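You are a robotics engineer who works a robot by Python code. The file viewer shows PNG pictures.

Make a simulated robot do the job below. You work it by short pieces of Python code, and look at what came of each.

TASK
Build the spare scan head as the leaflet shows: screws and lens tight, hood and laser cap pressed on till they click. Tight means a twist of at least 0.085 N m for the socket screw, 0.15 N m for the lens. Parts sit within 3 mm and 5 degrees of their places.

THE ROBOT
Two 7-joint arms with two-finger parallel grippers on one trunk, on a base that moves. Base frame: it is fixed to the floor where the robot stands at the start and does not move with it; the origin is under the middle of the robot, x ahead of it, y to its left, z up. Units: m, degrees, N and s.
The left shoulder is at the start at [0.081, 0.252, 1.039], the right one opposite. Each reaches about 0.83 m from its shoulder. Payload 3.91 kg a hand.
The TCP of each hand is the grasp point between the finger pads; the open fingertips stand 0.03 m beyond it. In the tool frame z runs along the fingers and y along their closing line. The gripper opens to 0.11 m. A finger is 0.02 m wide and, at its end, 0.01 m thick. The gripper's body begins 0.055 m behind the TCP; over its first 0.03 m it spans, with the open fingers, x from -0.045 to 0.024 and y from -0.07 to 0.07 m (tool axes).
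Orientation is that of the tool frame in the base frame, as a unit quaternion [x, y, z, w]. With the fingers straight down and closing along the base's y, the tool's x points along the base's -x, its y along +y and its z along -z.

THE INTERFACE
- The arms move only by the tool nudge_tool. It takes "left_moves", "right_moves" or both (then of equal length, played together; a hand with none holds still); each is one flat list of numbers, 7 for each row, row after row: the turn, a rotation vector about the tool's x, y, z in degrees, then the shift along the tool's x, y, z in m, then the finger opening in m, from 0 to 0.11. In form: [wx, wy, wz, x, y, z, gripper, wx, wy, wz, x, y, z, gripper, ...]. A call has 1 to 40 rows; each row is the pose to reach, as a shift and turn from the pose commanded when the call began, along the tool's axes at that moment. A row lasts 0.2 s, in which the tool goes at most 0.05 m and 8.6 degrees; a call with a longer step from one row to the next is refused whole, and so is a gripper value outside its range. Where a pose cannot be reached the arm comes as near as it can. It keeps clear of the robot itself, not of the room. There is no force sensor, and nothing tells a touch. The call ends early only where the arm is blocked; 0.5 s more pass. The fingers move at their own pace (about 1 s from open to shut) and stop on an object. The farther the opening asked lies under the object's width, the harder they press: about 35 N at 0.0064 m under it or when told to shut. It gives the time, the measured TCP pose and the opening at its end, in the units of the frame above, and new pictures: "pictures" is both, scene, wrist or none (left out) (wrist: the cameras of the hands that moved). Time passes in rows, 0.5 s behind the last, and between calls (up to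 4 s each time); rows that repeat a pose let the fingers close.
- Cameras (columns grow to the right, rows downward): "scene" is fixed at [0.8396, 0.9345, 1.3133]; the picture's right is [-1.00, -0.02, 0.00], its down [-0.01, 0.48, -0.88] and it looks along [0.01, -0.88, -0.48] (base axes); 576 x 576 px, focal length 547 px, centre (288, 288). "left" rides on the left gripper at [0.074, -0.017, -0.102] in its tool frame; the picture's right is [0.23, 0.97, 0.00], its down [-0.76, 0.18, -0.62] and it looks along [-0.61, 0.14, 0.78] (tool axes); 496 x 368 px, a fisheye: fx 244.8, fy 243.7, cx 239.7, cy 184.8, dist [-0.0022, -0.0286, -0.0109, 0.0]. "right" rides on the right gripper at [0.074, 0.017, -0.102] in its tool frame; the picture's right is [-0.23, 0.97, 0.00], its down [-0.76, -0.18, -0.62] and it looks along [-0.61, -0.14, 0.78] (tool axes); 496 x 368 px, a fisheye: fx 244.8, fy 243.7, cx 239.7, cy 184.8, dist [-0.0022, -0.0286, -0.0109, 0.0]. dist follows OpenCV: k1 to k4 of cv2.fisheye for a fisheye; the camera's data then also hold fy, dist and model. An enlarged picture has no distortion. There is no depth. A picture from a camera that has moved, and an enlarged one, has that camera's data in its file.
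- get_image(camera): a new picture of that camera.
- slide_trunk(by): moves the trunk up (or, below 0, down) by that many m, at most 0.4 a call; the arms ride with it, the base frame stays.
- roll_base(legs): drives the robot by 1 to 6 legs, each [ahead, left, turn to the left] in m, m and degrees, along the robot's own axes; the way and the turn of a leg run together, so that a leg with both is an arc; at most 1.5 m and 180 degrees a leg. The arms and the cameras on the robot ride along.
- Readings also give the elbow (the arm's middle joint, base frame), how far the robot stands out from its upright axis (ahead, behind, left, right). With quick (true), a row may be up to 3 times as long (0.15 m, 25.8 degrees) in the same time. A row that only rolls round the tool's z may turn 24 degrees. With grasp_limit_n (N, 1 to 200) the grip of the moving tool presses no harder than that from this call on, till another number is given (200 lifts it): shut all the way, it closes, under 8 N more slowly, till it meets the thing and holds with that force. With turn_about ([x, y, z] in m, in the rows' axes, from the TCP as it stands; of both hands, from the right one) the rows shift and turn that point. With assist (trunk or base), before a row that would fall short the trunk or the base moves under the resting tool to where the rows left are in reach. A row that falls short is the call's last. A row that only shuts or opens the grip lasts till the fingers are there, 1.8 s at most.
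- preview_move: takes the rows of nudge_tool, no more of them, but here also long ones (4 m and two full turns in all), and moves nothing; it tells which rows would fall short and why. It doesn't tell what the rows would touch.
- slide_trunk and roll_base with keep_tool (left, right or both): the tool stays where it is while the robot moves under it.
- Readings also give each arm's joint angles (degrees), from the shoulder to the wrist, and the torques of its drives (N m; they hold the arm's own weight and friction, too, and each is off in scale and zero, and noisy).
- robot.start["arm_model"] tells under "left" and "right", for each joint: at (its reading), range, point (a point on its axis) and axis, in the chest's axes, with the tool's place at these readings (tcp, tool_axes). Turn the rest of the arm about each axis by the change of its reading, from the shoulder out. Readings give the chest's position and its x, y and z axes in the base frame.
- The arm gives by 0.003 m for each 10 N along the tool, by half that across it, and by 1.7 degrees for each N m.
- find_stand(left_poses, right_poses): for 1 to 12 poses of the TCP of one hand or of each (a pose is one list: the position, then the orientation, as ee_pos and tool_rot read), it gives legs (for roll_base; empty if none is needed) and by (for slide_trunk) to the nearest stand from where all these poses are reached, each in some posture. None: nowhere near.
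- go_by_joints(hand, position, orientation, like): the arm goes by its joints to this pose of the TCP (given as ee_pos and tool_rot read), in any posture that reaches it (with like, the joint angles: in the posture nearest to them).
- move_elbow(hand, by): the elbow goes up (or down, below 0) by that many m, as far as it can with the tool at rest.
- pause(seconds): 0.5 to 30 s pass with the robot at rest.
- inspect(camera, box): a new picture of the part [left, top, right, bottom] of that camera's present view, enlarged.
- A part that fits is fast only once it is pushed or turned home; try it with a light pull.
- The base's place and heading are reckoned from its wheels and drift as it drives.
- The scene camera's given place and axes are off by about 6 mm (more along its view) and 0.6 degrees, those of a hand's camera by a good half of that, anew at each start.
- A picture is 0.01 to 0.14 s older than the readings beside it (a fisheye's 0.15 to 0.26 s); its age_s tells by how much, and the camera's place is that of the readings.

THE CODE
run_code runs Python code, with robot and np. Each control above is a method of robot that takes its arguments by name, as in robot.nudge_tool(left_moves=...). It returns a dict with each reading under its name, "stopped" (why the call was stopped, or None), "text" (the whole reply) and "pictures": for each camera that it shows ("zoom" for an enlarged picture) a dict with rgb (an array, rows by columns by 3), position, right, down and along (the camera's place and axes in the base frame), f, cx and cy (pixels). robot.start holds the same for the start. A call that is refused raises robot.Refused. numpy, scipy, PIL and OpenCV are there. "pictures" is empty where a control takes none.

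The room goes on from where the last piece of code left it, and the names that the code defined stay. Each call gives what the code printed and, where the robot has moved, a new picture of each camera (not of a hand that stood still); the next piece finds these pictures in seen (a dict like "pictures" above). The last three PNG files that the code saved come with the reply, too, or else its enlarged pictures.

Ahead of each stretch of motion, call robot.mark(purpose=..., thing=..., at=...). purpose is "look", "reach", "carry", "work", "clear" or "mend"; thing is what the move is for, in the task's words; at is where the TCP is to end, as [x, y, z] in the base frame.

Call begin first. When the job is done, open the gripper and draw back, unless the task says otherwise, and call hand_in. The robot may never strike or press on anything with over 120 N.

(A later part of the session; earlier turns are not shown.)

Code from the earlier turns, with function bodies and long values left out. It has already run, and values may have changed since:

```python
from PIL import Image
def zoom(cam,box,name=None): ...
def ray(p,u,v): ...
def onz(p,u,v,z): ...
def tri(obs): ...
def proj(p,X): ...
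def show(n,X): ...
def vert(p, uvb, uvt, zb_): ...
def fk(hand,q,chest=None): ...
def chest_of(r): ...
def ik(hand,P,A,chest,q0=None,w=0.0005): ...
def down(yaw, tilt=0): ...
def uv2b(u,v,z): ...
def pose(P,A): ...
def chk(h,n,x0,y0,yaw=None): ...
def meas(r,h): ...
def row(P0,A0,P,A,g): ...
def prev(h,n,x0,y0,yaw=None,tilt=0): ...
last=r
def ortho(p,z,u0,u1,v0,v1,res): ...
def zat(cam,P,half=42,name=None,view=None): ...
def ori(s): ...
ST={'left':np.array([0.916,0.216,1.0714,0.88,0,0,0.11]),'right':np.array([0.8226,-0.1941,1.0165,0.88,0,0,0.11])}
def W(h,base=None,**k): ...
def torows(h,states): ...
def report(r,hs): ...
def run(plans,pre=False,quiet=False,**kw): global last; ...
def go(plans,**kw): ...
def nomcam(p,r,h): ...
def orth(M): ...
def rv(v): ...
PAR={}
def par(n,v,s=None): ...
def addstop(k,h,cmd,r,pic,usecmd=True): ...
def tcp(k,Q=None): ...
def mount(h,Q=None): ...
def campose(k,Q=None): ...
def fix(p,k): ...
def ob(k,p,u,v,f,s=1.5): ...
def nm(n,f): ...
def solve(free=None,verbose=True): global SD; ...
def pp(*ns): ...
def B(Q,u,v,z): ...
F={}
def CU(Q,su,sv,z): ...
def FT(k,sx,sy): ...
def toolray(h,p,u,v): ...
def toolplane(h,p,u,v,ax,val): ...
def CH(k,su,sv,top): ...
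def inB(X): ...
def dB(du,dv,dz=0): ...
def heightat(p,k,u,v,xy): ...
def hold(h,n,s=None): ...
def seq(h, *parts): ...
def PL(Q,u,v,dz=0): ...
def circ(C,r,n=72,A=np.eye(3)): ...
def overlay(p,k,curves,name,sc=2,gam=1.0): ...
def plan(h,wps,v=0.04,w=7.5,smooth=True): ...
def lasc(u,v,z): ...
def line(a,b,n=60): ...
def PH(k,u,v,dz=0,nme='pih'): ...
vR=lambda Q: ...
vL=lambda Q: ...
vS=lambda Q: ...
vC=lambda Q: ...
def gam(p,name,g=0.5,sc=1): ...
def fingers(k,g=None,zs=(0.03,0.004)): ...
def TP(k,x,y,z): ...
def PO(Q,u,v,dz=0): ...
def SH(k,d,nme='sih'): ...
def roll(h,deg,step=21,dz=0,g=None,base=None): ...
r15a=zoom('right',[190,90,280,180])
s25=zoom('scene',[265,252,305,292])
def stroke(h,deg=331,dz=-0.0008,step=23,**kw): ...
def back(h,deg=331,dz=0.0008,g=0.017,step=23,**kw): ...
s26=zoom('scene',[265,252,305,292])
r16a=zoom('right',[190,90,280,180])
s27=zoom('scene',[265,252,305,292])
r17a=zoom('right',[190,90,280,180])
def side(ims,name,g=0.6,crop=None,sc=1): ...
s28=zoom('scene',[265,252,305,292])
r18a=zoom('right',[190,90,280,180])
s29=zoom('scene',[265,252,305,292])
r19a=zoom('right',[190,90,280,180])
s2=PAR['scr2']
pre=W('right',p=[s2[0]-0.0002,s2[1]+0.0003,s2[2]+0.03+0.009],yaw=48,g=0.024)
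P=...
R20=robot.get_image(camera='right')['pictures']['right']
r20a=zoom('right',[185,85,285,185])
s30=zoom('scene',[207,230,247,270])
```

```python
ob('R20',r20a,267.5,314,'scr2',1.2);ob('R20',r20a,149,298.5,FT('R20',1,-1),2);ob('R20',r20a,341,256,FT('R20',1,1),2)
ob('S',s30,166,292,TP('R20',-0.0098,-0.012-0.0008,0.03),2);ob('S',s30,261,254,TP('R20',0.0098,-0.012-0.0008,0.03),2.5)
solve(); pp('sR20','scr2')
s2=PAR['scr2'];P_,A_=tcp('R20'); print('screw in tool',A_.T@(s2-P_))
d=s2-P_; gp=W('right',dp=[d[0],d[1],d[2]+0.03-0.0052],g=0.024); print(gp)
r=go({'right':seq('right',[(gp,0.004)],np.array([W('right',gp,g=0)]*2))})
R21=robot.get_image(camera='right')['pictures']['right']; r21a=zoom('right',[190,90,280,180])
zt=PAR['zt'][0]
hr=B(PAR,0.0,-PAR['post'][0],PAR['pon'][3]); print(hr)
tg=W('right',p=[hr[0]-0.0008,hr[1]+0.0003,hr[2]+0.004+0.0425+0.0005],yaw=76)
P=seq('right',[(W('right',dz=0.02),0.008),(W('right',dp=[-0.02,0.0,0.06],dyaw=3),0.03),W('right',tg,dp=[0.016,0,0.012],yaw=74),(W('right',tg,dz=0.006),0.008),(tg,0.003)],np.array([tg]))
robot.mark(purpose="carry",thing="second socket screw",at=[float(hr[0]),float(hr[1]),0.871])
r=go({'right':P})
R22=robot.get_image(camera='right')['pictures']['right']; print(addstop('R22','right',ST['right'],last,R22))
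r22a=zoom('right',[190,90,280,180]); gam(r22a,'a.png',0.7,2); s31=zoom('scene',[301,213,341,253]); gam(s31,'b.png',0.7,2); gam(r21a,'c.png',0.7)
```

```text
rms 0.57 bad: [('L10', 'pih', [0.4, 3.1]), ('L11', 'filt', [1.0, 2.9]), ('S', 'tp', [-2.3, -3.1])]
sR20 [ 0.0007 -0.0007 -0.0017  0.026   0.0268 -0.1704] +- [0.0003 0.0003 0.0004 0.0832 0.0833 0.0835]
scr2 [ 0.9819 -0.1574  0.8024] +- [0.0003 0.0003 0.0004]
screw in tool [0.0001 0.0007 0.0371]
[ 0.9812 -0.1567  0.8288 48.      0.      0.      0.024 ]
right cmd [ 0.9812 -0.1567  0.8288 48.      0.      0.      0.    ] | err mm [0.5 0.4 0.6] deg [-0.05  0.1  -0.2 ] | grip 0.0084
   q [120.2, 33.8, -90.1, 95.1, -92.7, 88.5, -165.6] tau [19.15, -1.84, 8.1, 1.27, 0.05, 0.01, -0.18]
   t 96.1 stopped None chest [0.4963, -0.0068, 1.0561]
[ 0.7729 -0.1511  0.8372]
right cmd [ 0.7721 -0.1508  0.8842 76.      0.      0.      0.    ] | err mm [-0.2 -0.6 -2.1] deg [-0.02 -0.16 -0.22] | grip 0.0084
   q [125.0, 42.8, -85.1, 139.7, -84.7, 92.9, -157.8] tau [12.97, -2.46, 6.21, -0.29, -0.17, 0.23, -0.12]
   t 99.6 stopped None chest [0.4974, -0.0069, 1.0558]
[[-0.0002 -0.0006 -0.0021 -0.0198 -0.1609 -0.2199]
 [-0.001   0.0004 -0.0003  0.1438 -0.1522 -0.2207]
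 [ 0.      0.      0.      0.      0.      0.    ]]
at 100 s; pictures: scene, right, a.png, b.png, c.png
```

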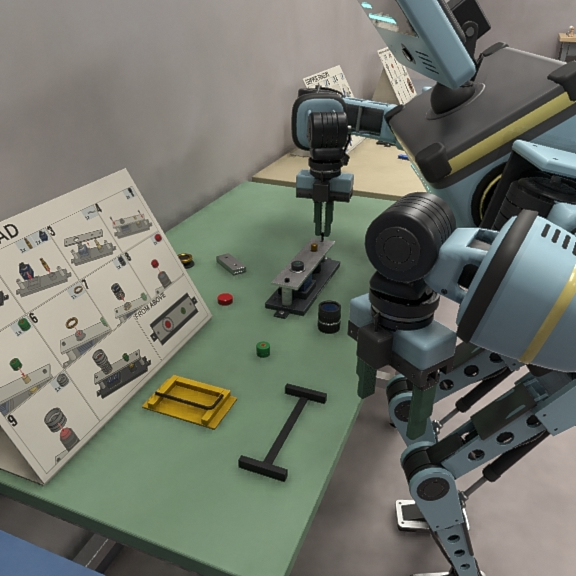

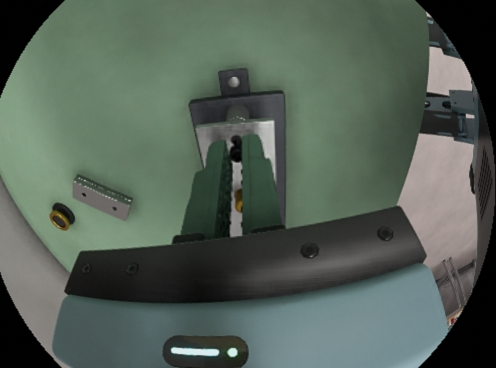

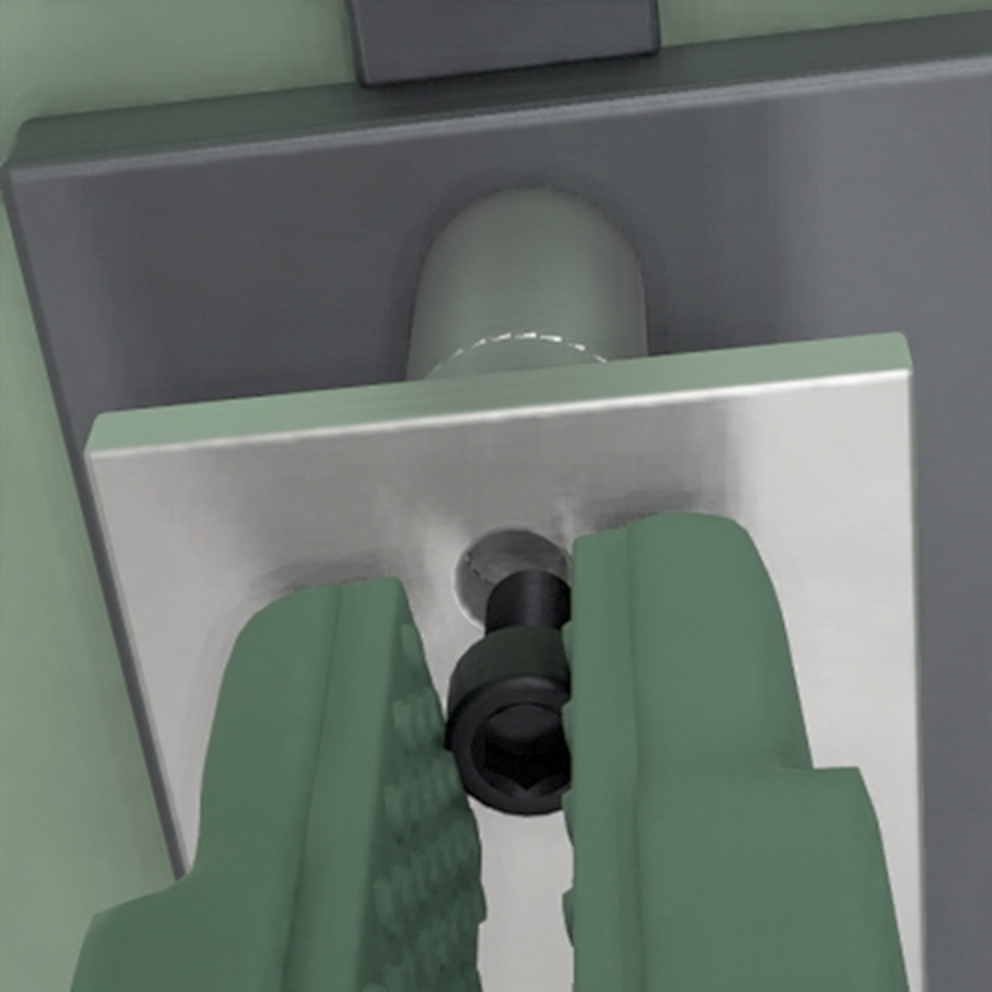

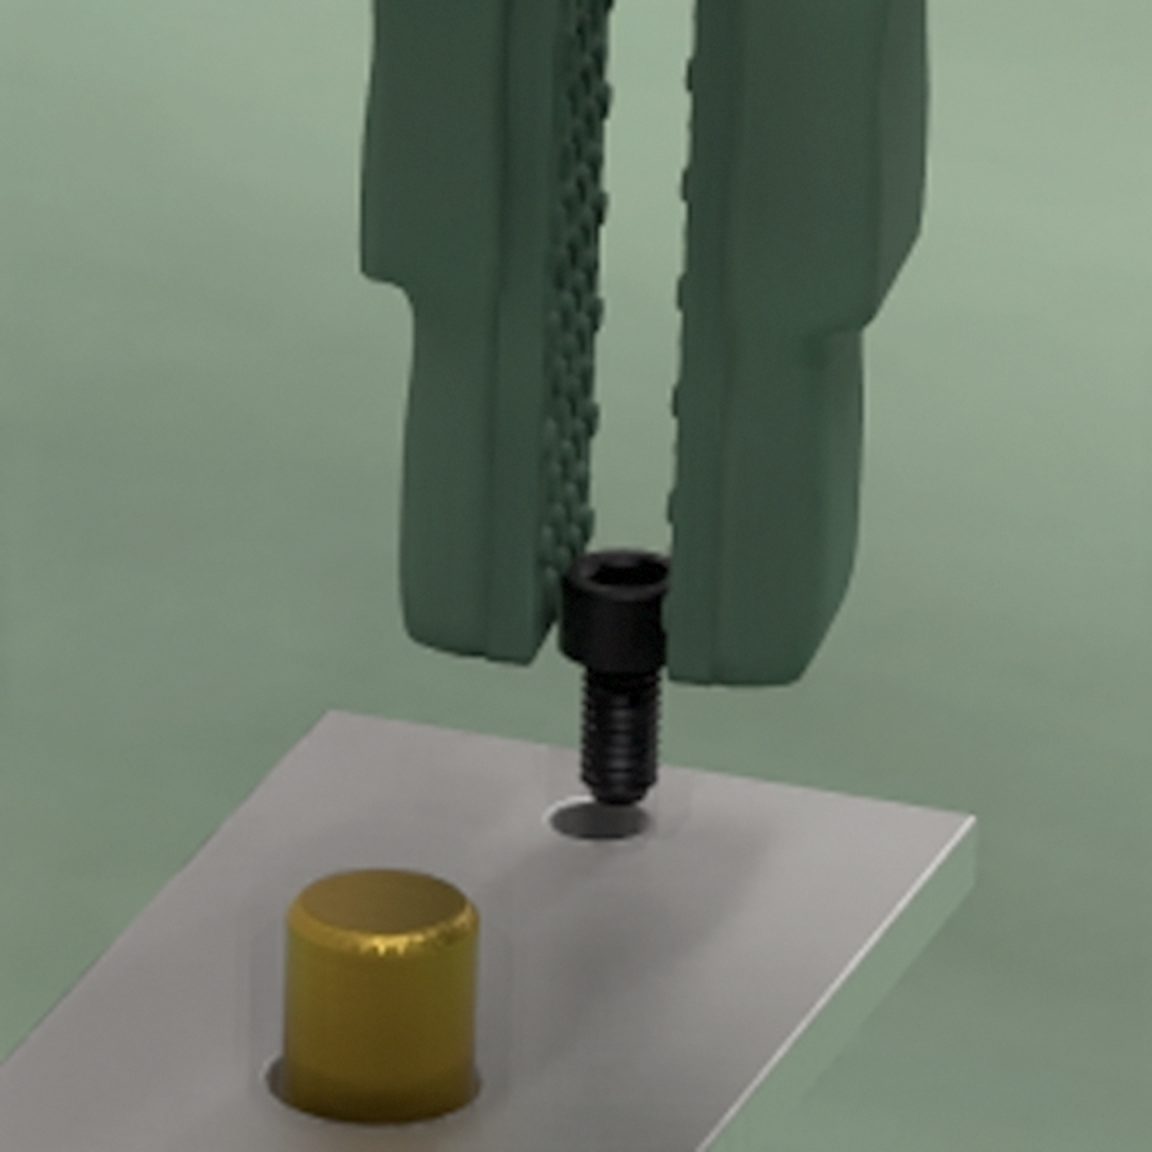

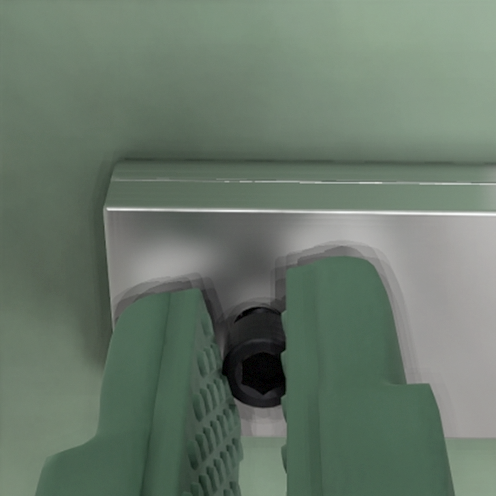

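```python
par('sih2',[0,0,0.025,0,0,0],[.001,.0003,.001,1,2,.001])
L_=lambda Q:Q['slen'][0]
ob('R22',r22a,265,372,SH('R22',0,'sih2'),1.5);ob('R22',r22a,265,305,SH('R22',lambda Q:Q['slen'][0]-0.001,'sih2'),2)
ob('S',s31,312,287.5,SH('R22',0,'sih2'),1.5);ob('S',s31,309.5,397,SH('R22',L_,'sih2'),1.5)
ob('R22',r22a,257,291,F['poR'],1.5);ob('R22',r22a,44,227.5,F['poRF'],1.5);ob('R22',r22a,456,185,F['poRN'],1.5);ob('R22',r22a,5,85,F['bcRF'],2.5)
ob('S',s31,299.5,409.5,F['poR'],1.5);ob('S',s31,488,408.5,F['poRN'],1.5);ob('S',s31,164.5,355,F['poRF'],1.5);ob('S',s31,191.5,453,F['lasin'],2)
ob('S',s31,335,340,TP('R22',-0.0098,0.0042+0.0008,0.03),2);ob('S',s31,265,332,TP('R22',-0.0098,-0.0042-0.0008,0.03),2)
solve(); pp('sR22','sih2','slen','pon','lasin')
tip=inB(SH('R22',L_,'sih2')(PAR)); print('tip',tip,'head',inB(SH('R22',0,'sih2')(PAR)),'hole',inB(F['poR'](PAR)))
```

```text
rms 0.57 bad: [('L10', 'pih', [0.4, 3.1]), ('L11', 'filt', [1.0, 2.9]), ('S', 'tp', [-2.4, -2.8])]
sR22 [-0.0002 -0.0003 -0.0009  0.0256 -0.1466 -0.1847] +- [0.0002 0.0003 0.0003 0.0837 0.0819 0.0804]
sih2 [-0.0007  0.      0.026  -0.1622 -0.4989 -0.    ] +- [0.0002 0.0001 0.0003 0.6296 0.977  0.001 ]
slen [0.0175] +- [0.0003]
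pon [ 0.0006  0.0004 -0.0023  0.0574] +- [0.0001 0.0002 0.0011 0.0003]
lasin [ 0.0004 -0.0501  0.0707] +- [0.0002 0.0003 0.0004]
tip [-0.0009 -0.0995  0.0599] head [-0.0008 -0.0997  0.0774] hole [ 0.0004 -0.0997  0.0574]
at 100 s; pictures: none, as the robot has not moved
```

```python
a=W('right',dp=dB(0.0009,-0.0004))
robot.mark(purpose="work",thing="second socket screw",at=[float(a[0]),float(a[1]),0.871])
r=go({'right':np.array([W('right',a,dz=-d) for d in(0.0005,0.002,0.004,0.006,0.008,0.010,0.0112,0.0112)])})
R23=robot.get_image(camera='right')['pictures']['right']
r23a=zoom('right',[190,90,280,180]); gam(r23a,'a.png',0.7); s32=zoom('scene',[301,213,341,253]); gam(s32,'b.png',0.7,2)
print([l for l in last['text'].split('\n') if 'allow' in l])
```

```text
right cmd [ 0.7728 -0.1515  0.873  76.      0.      0.      0.    ] | err mm [-0.3 -0.7 -0.2] deg [-0.02 -0.16 -0.22] | grip 0.0084
   q [123.7, 43.2, -86.1, 139.8, -86.7, 92.4, -158.2] tau [12.71, -1.55, 5.67, 0.22, -0.09, 0.25, -0.19]
   t 101.3 stopped None chest [0.4973, -0.0068, 1.0558]
["right joints allow a turn about the tool's z of: [330.0, -10.0]"]
at 101 s; pictures: scene, right, a.png, b.png
```

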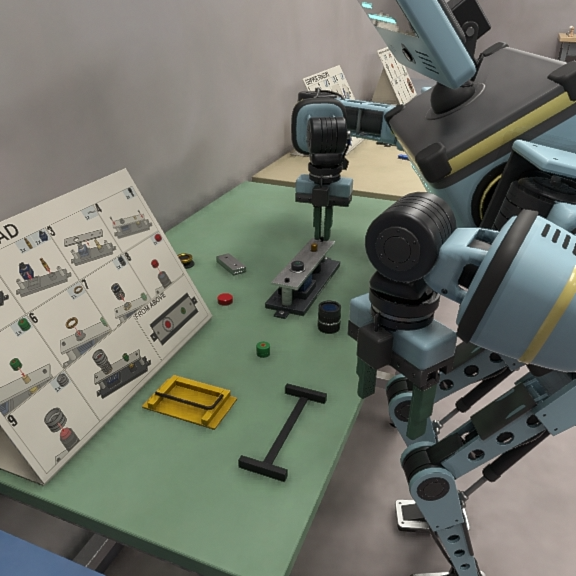

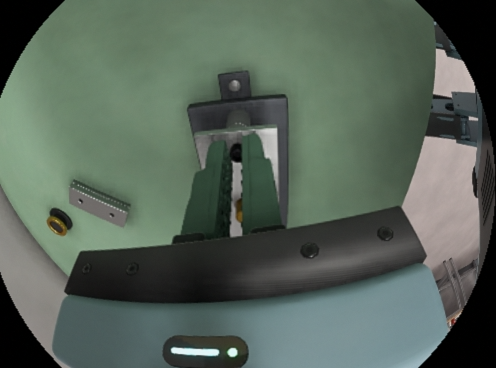

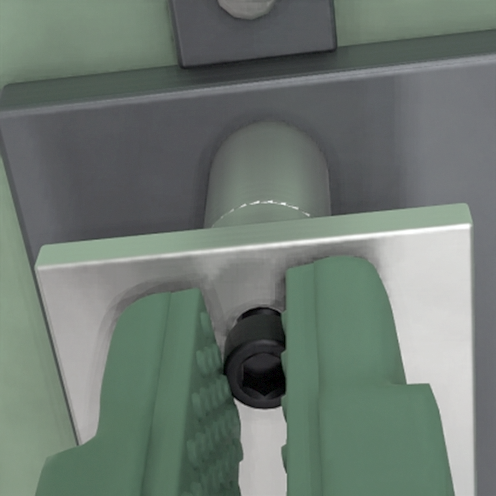

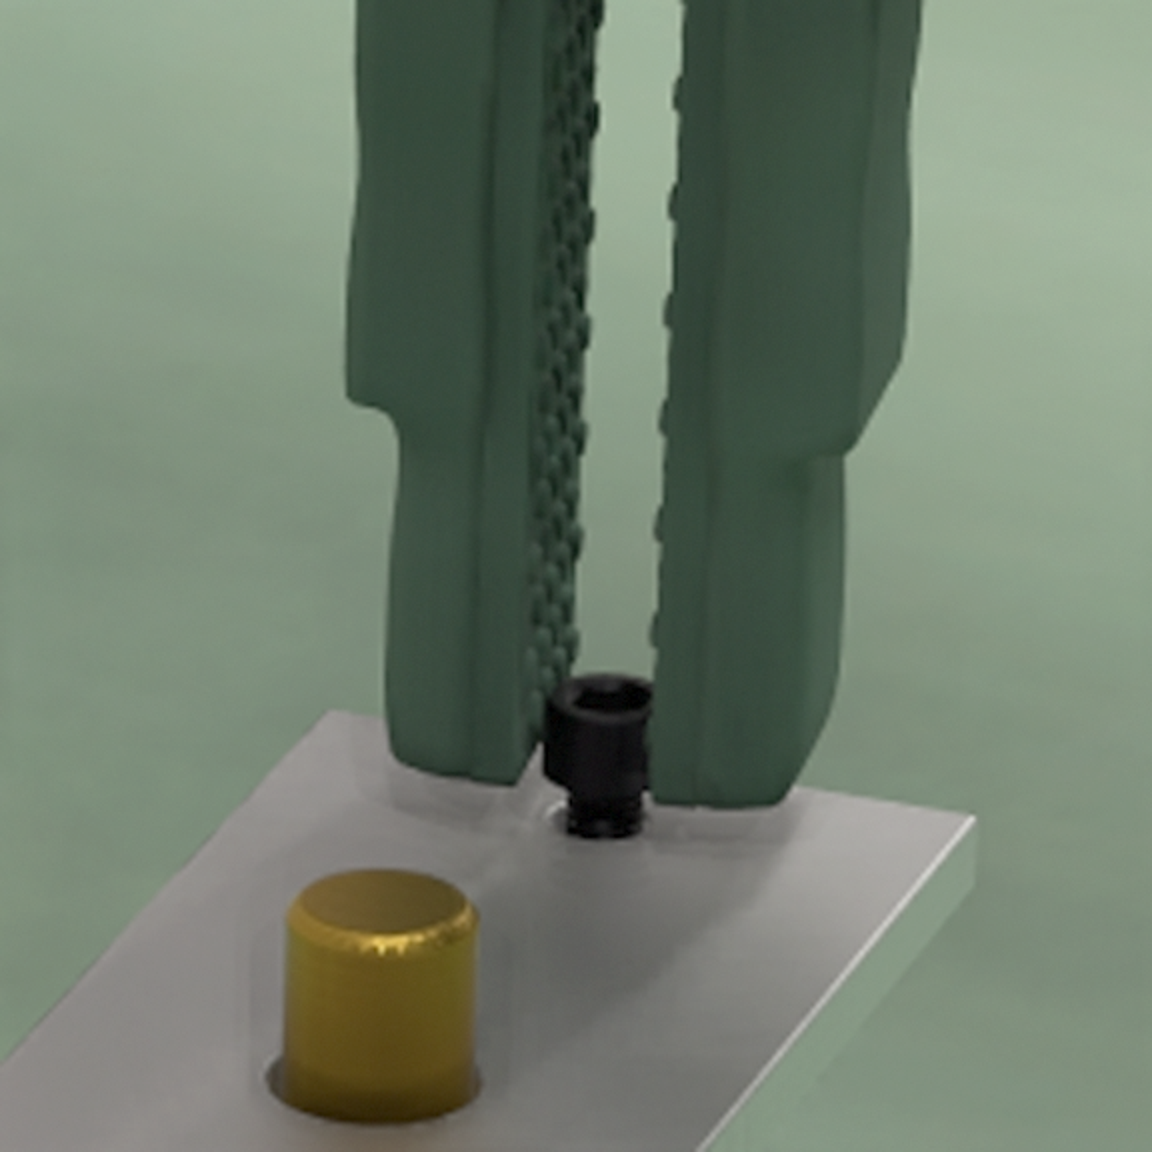

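```python
P=roll('right',324,step=22,dz=-0.0015); P=np.vstack([P,P[-1:]])
r=go({'right':P}); s33=zoom('scene',[301,213,341,253]); r24a=zoom('right',[190,90,280,180])
r=back('right',deg=332,dz=0.0005); s34=zoom('scene',[301,213,341,253]); r25a=zoom('right',[190,90,280,180])
side([s32,s33,s34],'a.png',crop=(200,280,400,480),sc=2); side([r23a,r24a,r25a],'b.png',crop=(160,250,360,450),sc=2)
```

```text
right cmd [   0.7728   -0.1515    0.8715 -248.        0.        0.        0.    ] | err mm [ 0.6 -1.1  0.9] deg [ 0.03 -0.16  0.02] | grip 0.0083
   q [129.1, 43.2, -92.3, 139.6, -86.0, 87.8, 165.1] tau [11.26, -1.59, 4.85, 0.7, -0.4, 0.41, -0.11]
   t 104.9 stopped None chest [0.4975, -0.008, 1.0561]
right cmd [ 0.7728 -0.1515  0.872  84.      0.      0.      0.017 ] | err mm [ 1.1  1.  -0.1] deg [0.01 0.16 0.09] | grip 0.0174
   q [123.8, 42.9, -86.9, 139.3, -86.9, 91.9, -166.8] tau [13.17, -1.96, 6.81, 0.93, -0.01, 0.22, -0.15]
   t 108.9 stopped None chest [0.4978, -0.008, 1.0556]
at 109 s; pictures: scene, right, a.png, b.png
```

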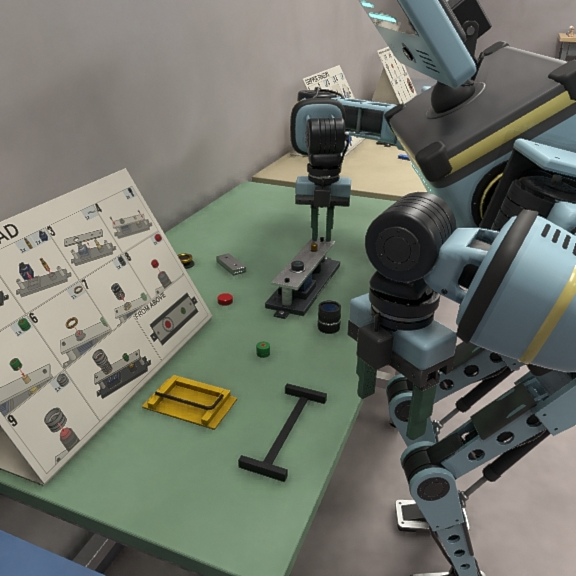

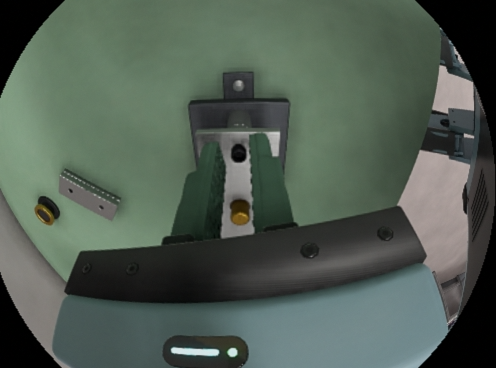

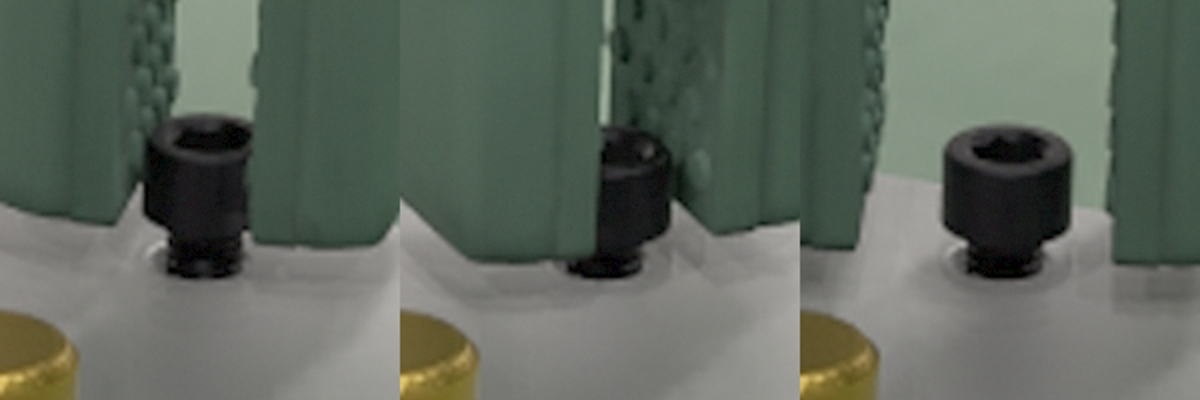

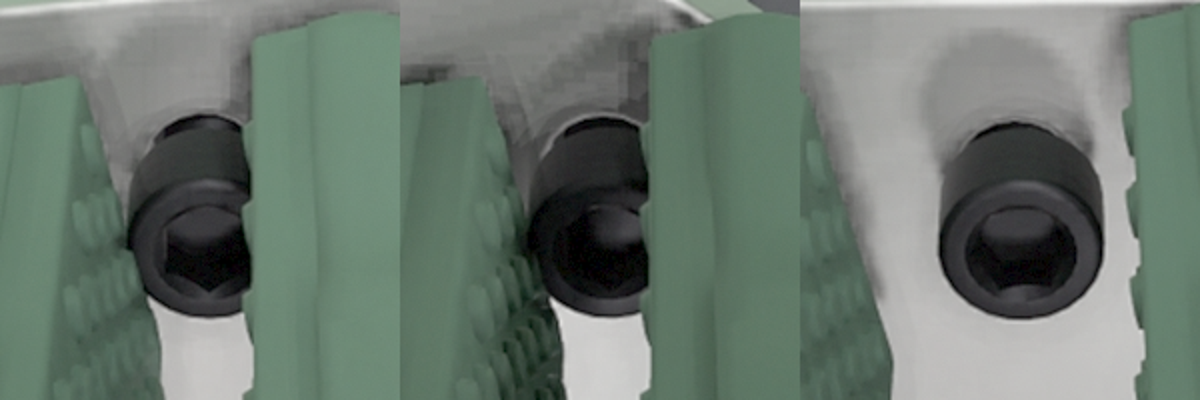

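```python
print(heightat(s34,'S',304,354.5,B(PAR,0,-PAR['post'][0],0)))
def stroke(h,deg=331,dz=-0.0008,step=23,dp=(0,0,0),**kw):
    c=W(h,g=0.0); P=roll(h,deg,step=step,base=c,dz=dz); P[:,:3]+=np.array(dp); P=np.vstack([[c],P,P[-1:]])
    return go({h:P},**kw)
ss=[s34];rr=[r25a]
for i in range(3):
    r=stroke('right',dp=(-0.0003,0,0) if i==0 else (0,0,0)); r=back('right',dz=0.0003)
    ss.append(zoom('scene',[301,213,341,253])); rr.append(zoom('right',[190,90,280,180]))
side(ss,'a.png',crop=(220,280,390,480),sc=2); side(rr,'b.png',crop=(180,250,350,450),sc=2)
```

```text
(np.float64(0.06634704547063885), np.float64(0.00017745751600825265))
right cmd [   0.7725   -0.1515    0.8712 -247.        0.        0.        0.    ] | err mm [ 0.9  1.4 -0. ] deg [ 0.19 -0.13  0.  ] | grip 0.0087
   q [128.2, 43.2, -92.2, 139.7, -86.7, 87.8, 164.3] tau [12.84, -1.4, 6.25, 0.54, -0.09, 0.88, -0.16]
   t 112.9 stopped None chest [0.4968, -0.0064, 1.0589]
right cmd [ 0.7725 -0.1515  0.8715 84.      0.      0.      0.017 ] | err mm [ 1.8 -0.2  0.5] deg [-0.08  0.09  0.25] | grip 0.0163
   q [123.4, 43.1, -86.5, 139.5, -87.1, 92.3, -166.7] tau [12.25, -1.0, 6.64, 0.62, 0.03, 0.18, -0.22]
   t 117.2 stopped None chest [0.4968, -0.0071, 1.0566]
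right cmd [   0.7725   -0.1515    0.8707 -247.        0.        0.        0.    ] | err mm [ 0.9 -0.8  1.2] deg [-0.13 -0.19 -0.32] | grip 0.0085
   q [128.3, 43.0, -91.9, 139.7, -86.5, 88.3, 164.7] tau [12.81, -2.5, 5.98, 0.5, -0.23, 0.0, -0.13]
   t 121.3 stopped None chest [0.4958, -0.0084, 1.0567]
right cmd [ 0.7725 -0.1515  0.871  84.      0.      0.      0.017 ] | err mm [ 1.2 -1.  -0.6] deg [0.25 0.07 0.32] | grip 0.0167
   q [124.0, 43.3, -87.0, 139.8, -86.9, 91.7, -166.9] tau [12.21, -1.4, 6.91, 0.73, -0.12, 0.08, -0.15]
   t 125.4 stopped None chest [0.4981, -0.0067, 1.0552]
right cmd [   0.7725   -0.1515    0.8702 -247.        0.        0.        0.    ] | err mm [ 2.3 -0.9 -1. ] deg [0.   0.   0.16] | grip 0.0087
   q [126.9, 43.3, -91.3, 139.7, -87.3, 88.6, 164.2] tau [12.39, -0.72, 7.1, 1.13, 0.51, 0.12, -0.2]
   t 129.4 stopped None chest [0.4961, -0.0071, 1.0591]
right cmd [ 0.7725 -0.1515  0.8705 84.      0.      0.      0.017 ] | err mm [ 1.4 -1.3 -1.3] deg [0.   0.   0.32] | grip 0.0167
   q [123.5, 43.1, -87.1, 139.6, -87.6, 91.8, -166.8] tau [12.41, -1.78, 6.96, 0.42, -0.18, 0.28, -0.09]
   t 133.5 stopped None chest [0.497, -0.0082, 1.0579]
at 133 s; pictures: scene, a.png, b.png
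```

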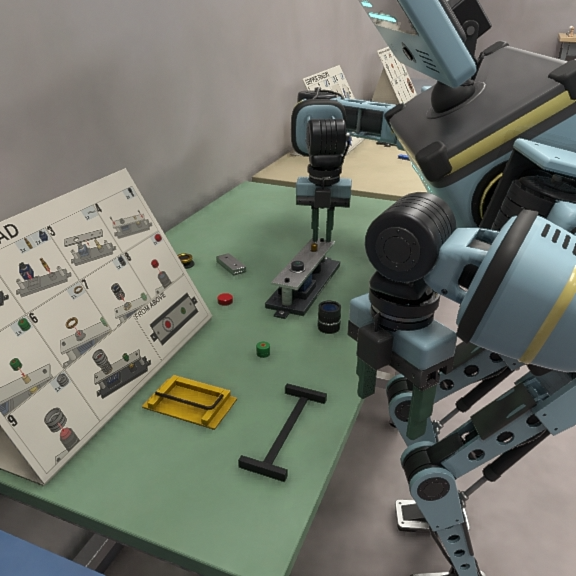

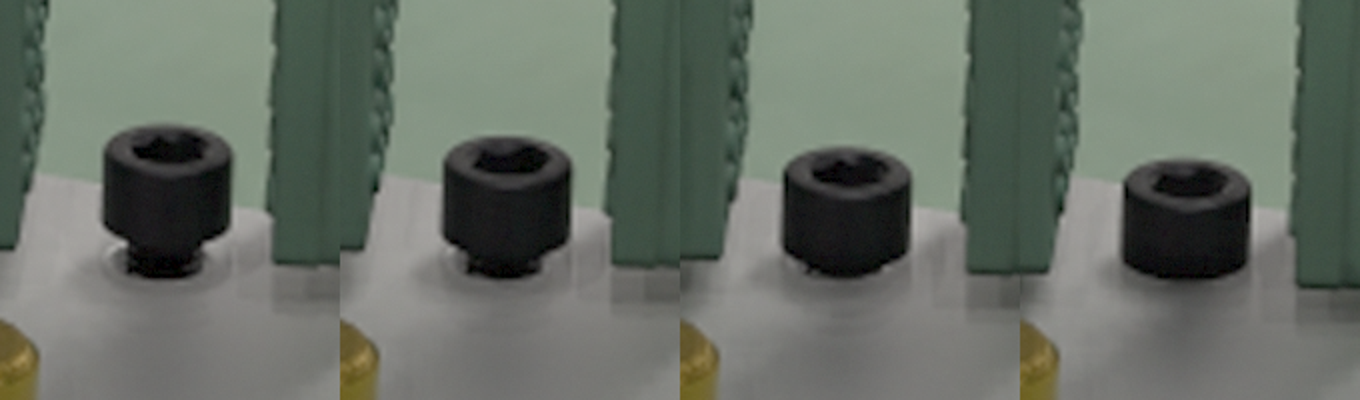

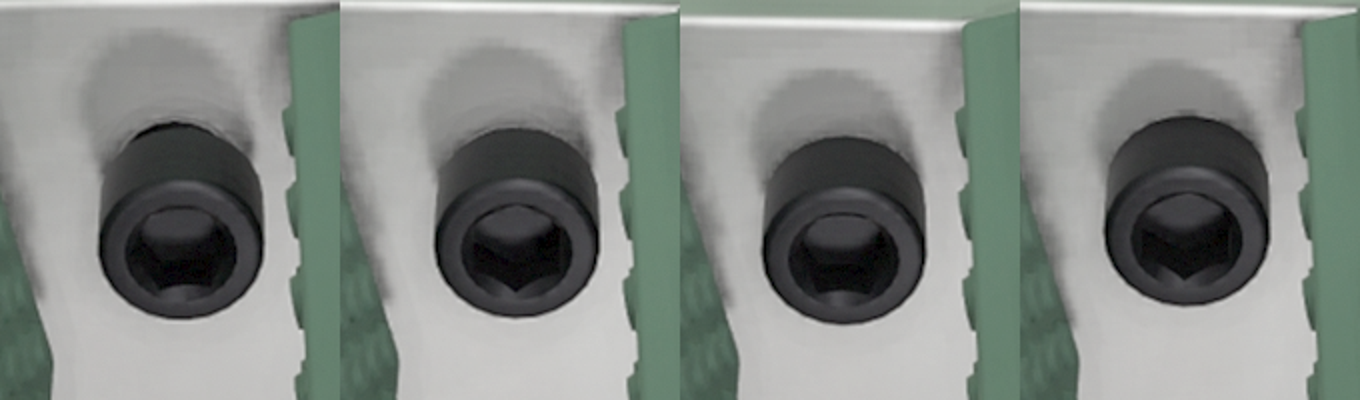

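```python
r=stroke('right',deg=180,dz=-0.0002,step=20)
s35=zoom('scene',[301,213,341,253]); r26a=zoom('right',[190,90,280,180])
side([ss[-1],s35],'a.png',crop=(200,280,400,480),sc=2); side([rr[-1],r26a],'b.png',crop=(160,250,360,450),sc=3,g=0.45)
```

```text
right cmd [  0.7725  -0.1515   0.8703 -96.       0.       0.       0.    ] | err mm [ 1.2 -1.8 -1.3] deg [ 0.09  0.24 -0.  ] | grip 0.0087
   q [125.4, 43.2, -89.0, 139.6, -86.9, 90.4, 13.4] tau [15.01, -2.18, 8.49, -0.04, 0.01, -0.24, -0.06]
   t 136.9 stopped None chest [0.497, -0.0076, 1.0567]
at 137 s; pictures: scene, right, a.png, b.png
```

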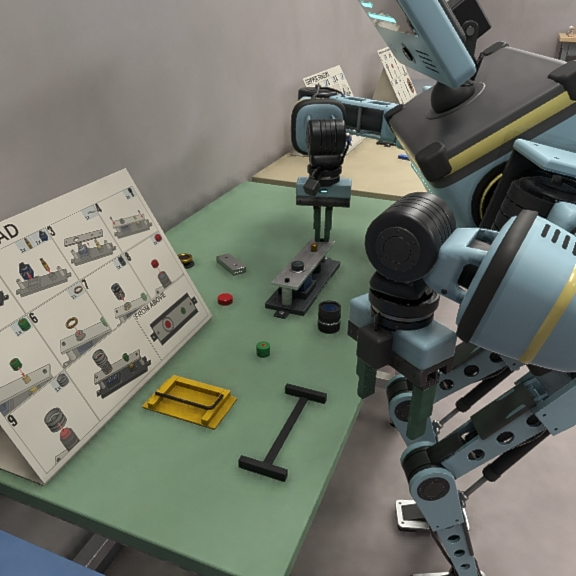

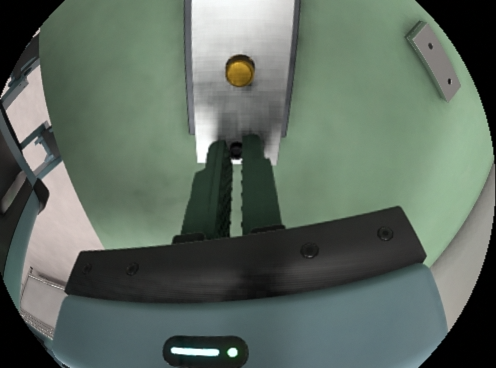

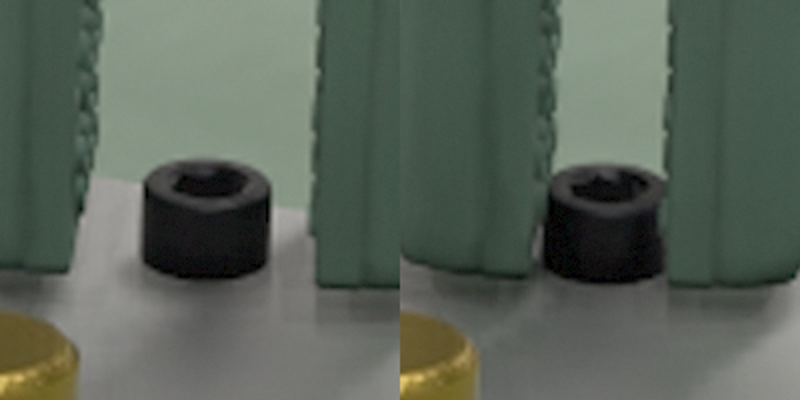

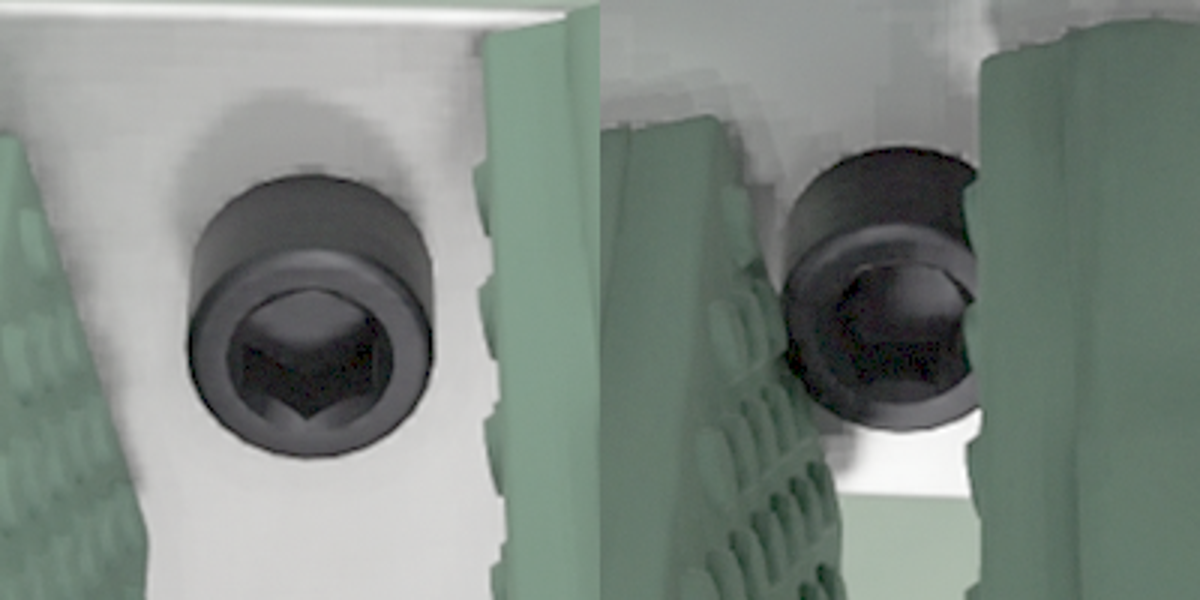

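```python
P=np.array([W('right',dyaw=-d,dz=-0.0003) for d in(12,32,52,75)])
r=go({'right':P})
s36=zoom('scene',[301,213,341,253]); r27a=zoom('right',[190,90,280,180])
side([s35,s36],'a.png',crop=(200,280,400,480),sc=2); side([r26a,r27a],'b.png',crop=(160,250,360,450),sc=3,g=0.45)
```

```text
right cmd [   0.7725   -0.1515    0.87   -171.        0.        0.        0.    ] | err mm [ 0.9 -1.   1.2] deg [ 0.13 -0.22  0.06] | grip 0.0082
   q [126.6, 43.1, -90.8, 139.8, -87.3, 89.0, 88.6] tau [13.7, -1.81, 7.42, 0.0, -0.25, 0.39, -0.01]
   t 138.2 stopped None chest [0.4963, -0.008, 1.0587]
at 138 s; pictures: scene, right, a.png, b.png
```

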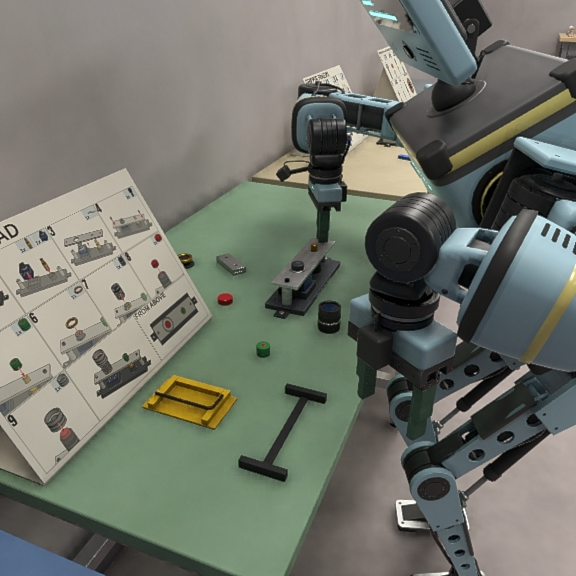

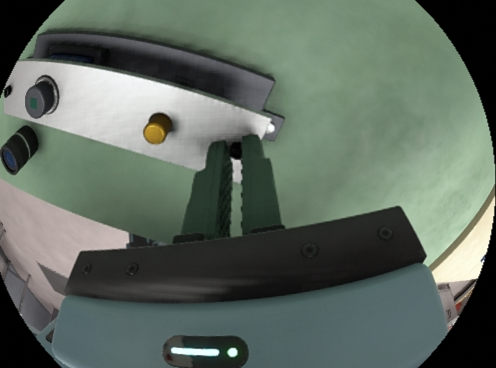

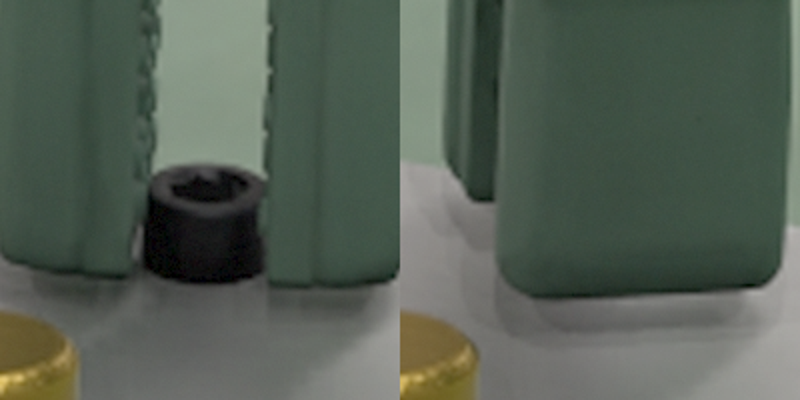

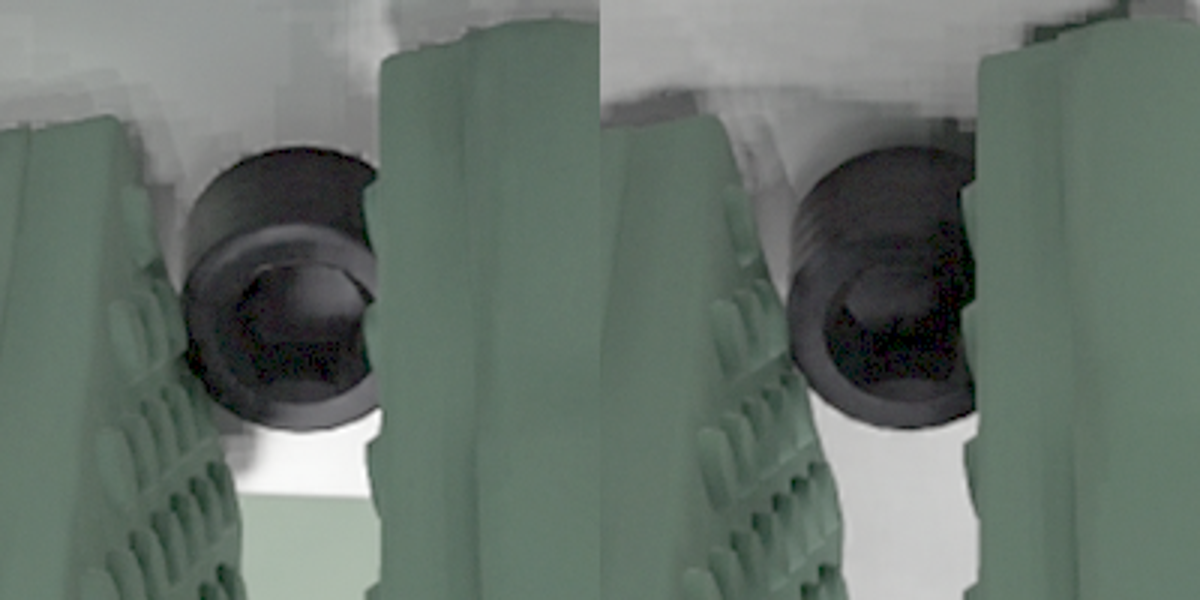

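```python
for i in range(2):
    r=robot.pause(seconds=0.5); print(r['clock'],r['right_joint torques'],r['right_joint angles'][6],r['left_joint torques'][6])
last=r
r28a=zoom('right',[190,90,280,180])
side([r26a,r27a,r28a],'b.png',crop=(200,290,320,410),sc=4,g=0.35)
side([r27a,r28a],'a.png',g=0.7)
```

```text
138.7 [13.52, -1.12, 7.02, 0.19, -0.15, 0.35, -0.11] 88.6 -0.13
139.2 [13.87, -1.66, 7.58, 0.31, -0.17, 0.34, -0.11] 88.6 -0.14
at 139 s; pictures: scene, b.png, a.png
```

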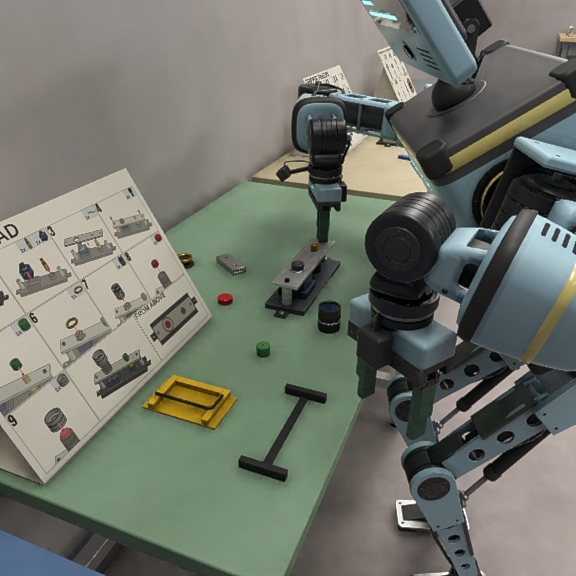

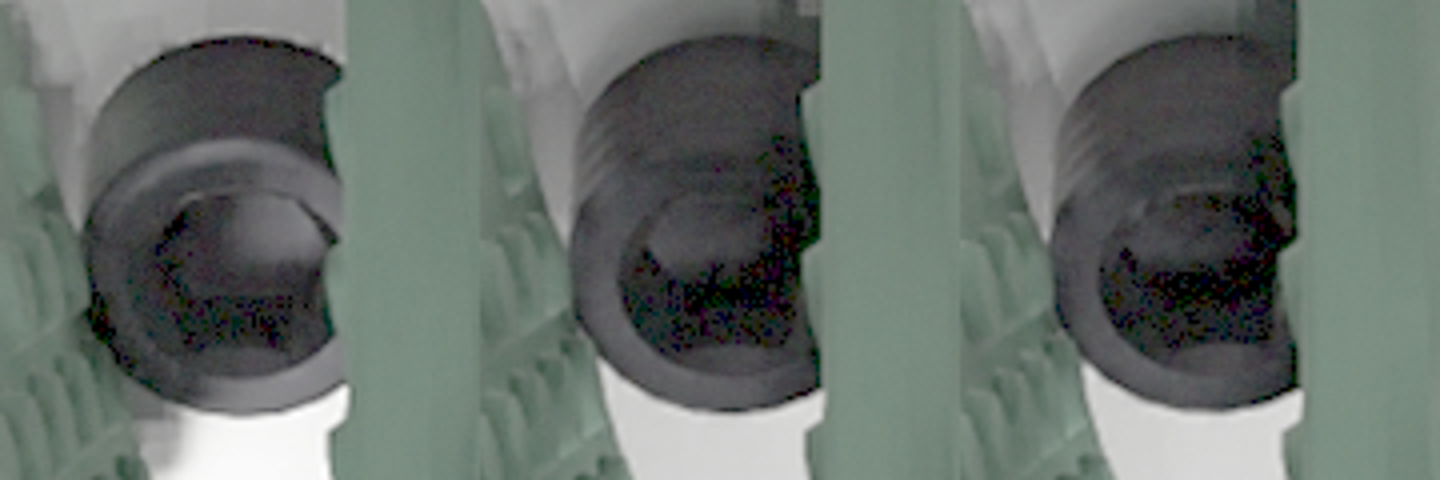

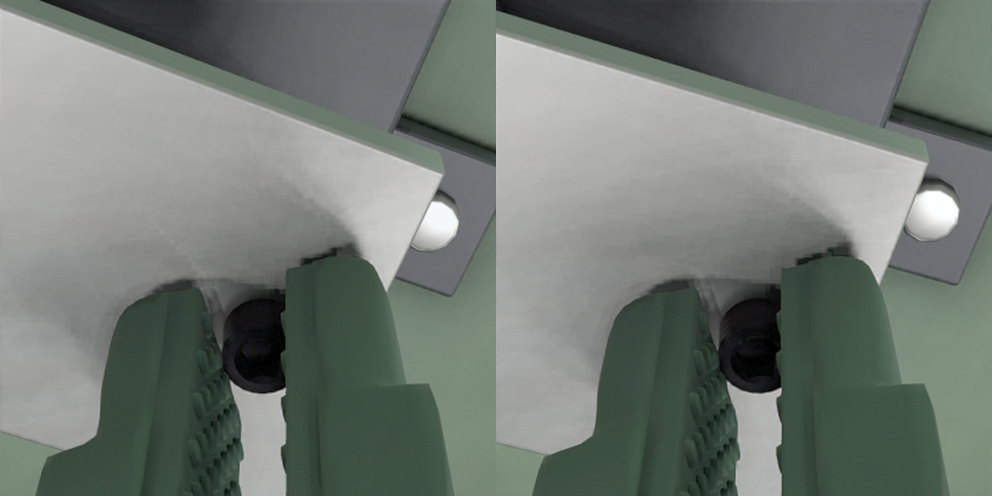

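```python
s37=zoom('scene',[301,213,341,253])
robot.mark(purpose="work",thing="second socket screw",at=[float(ST['right'][0]),float(ST['right'][1]),0.877])
r=go({'right':np.array([W('right',dz=d) for d in(0.003,0.006,0.0075)])})
s38=zoom('scene',[301,213,341,253]); r29a=zoom('right',[190,90,280,180])
side([s37,s38],'a.png',crop=(200,280,400,480),sc=3); side([r28a,r29a],'b.png',crop=(160,250,360,450),sc=3,g=0.45)
```

```text
right cmd [   0.7725   -0.1515    0.8775 -171.        0.        0.        0.    ] | err mm [ 1.  -1.  -6.2] deg [ 0.12 -0.11  0.06] | grip 0.0082
   q [126.6, 43.0, -90.6, 139.9, -87.2, 89.1, 88.8] tau [17.61, -0.83, 11.64, 0.5, 0.71, 0.68, -0.14]
   t 139.9 stopped None chest [0.4974, -0.0065, 1.0593]
at 140 s; pictures: scene, a.png, b.png
```

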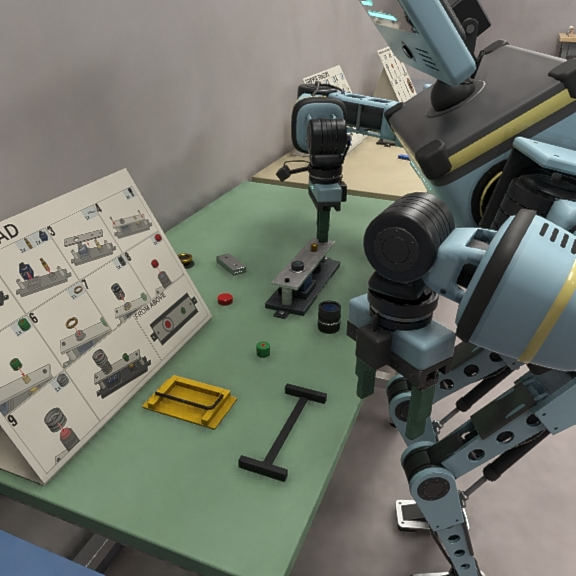

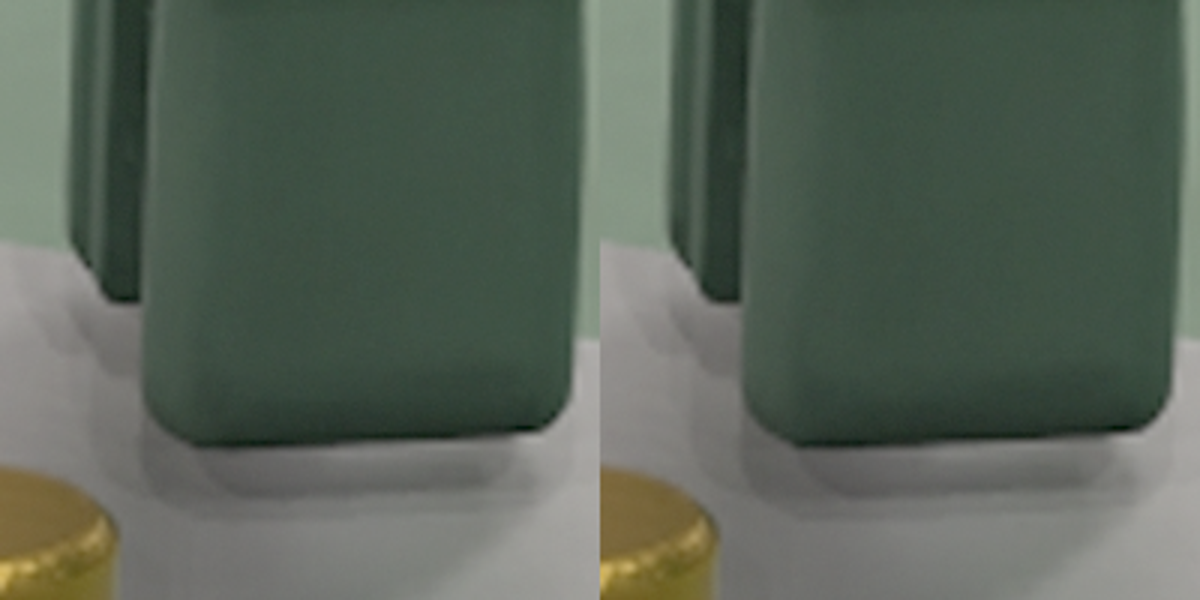

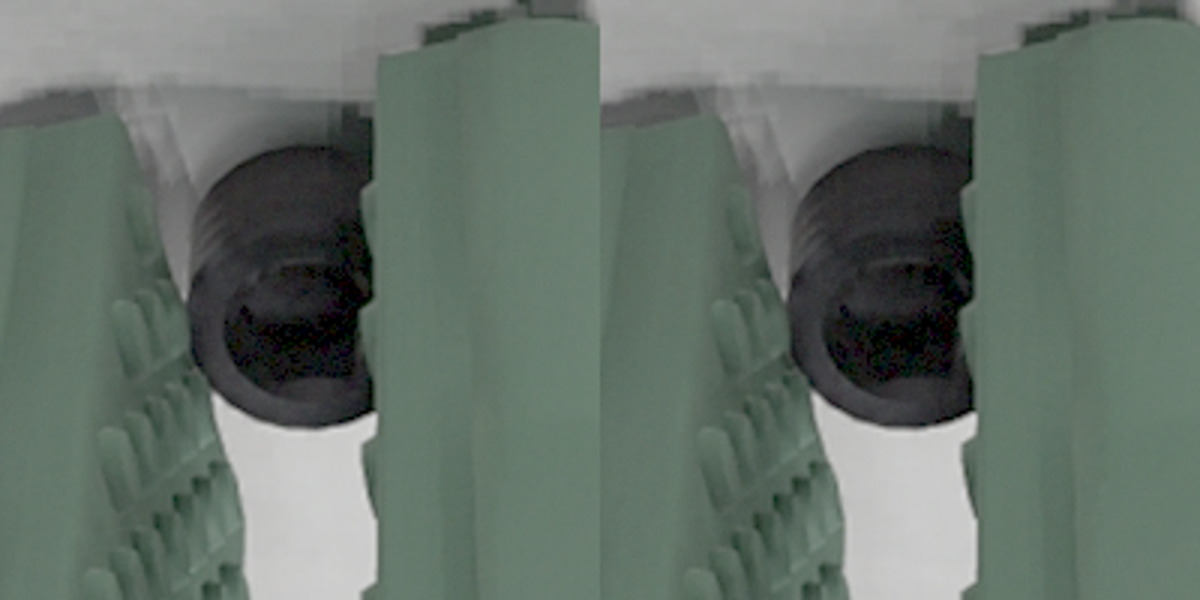

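```python
o=W('right',g=0.02)
tg=W('right',o,p=[0.8444,0.0359,0.8705])
P=plan('right',[(W('right',o,dz=0.02,dyaw=16),0.012,8),(W('right',tg,z=0.90,yaw=-171+16+56),0.035,8),(W('right',tg,z=0.873,yaw=-171+16+56+24),0.01,8)])
P=np.vstack([[o],P]); y0=P[-1][3]
P=np.vstack([P,roll('right',y0-80,step=23,base=P[-1],dz=-0.0007)]); P=np.vstack([P,P[-1:]]); print(len(P))
robot.mark(purpose="reach",thing="first socket screw",at=[0.8444,0.0359,0.87])
r=go({'right':P})
R30=robot.get_image(camera='right')['pictures']['right']
s39=zoom('scene',[265,252,305,292]); r30a=zoom('right',[190,90,280,180]); s40=zoom('scene',[301,213,341,253])
side([s29,s39],'a.png',crop=(100,280,500,560),sc=1); side([r19a,r30a],'b.png',crop=(120,230,400,450),sc=2); gam(s40,'c.png',0.7)
```

```text
23
right cmd [ 0.8444  0.0359  0.8723 80.      0.      0.      0.02  ] | err mm [0.7 0.5 0.8] deg [-0.07  0.09  0.02] | grip 0.0204
   q [123.7, 8.2, -87.6, 104.0, -88.8, 92.4, -163.3] tau [16.16, -1.43, 7.73, 0.96, -0.1, 0.14, -0.16]
   t 145.8 stopped None chest [0.497, -0.0071, 1.0564]
at 146 s; pictures: scene, right, a.png, b.png, c.png
```

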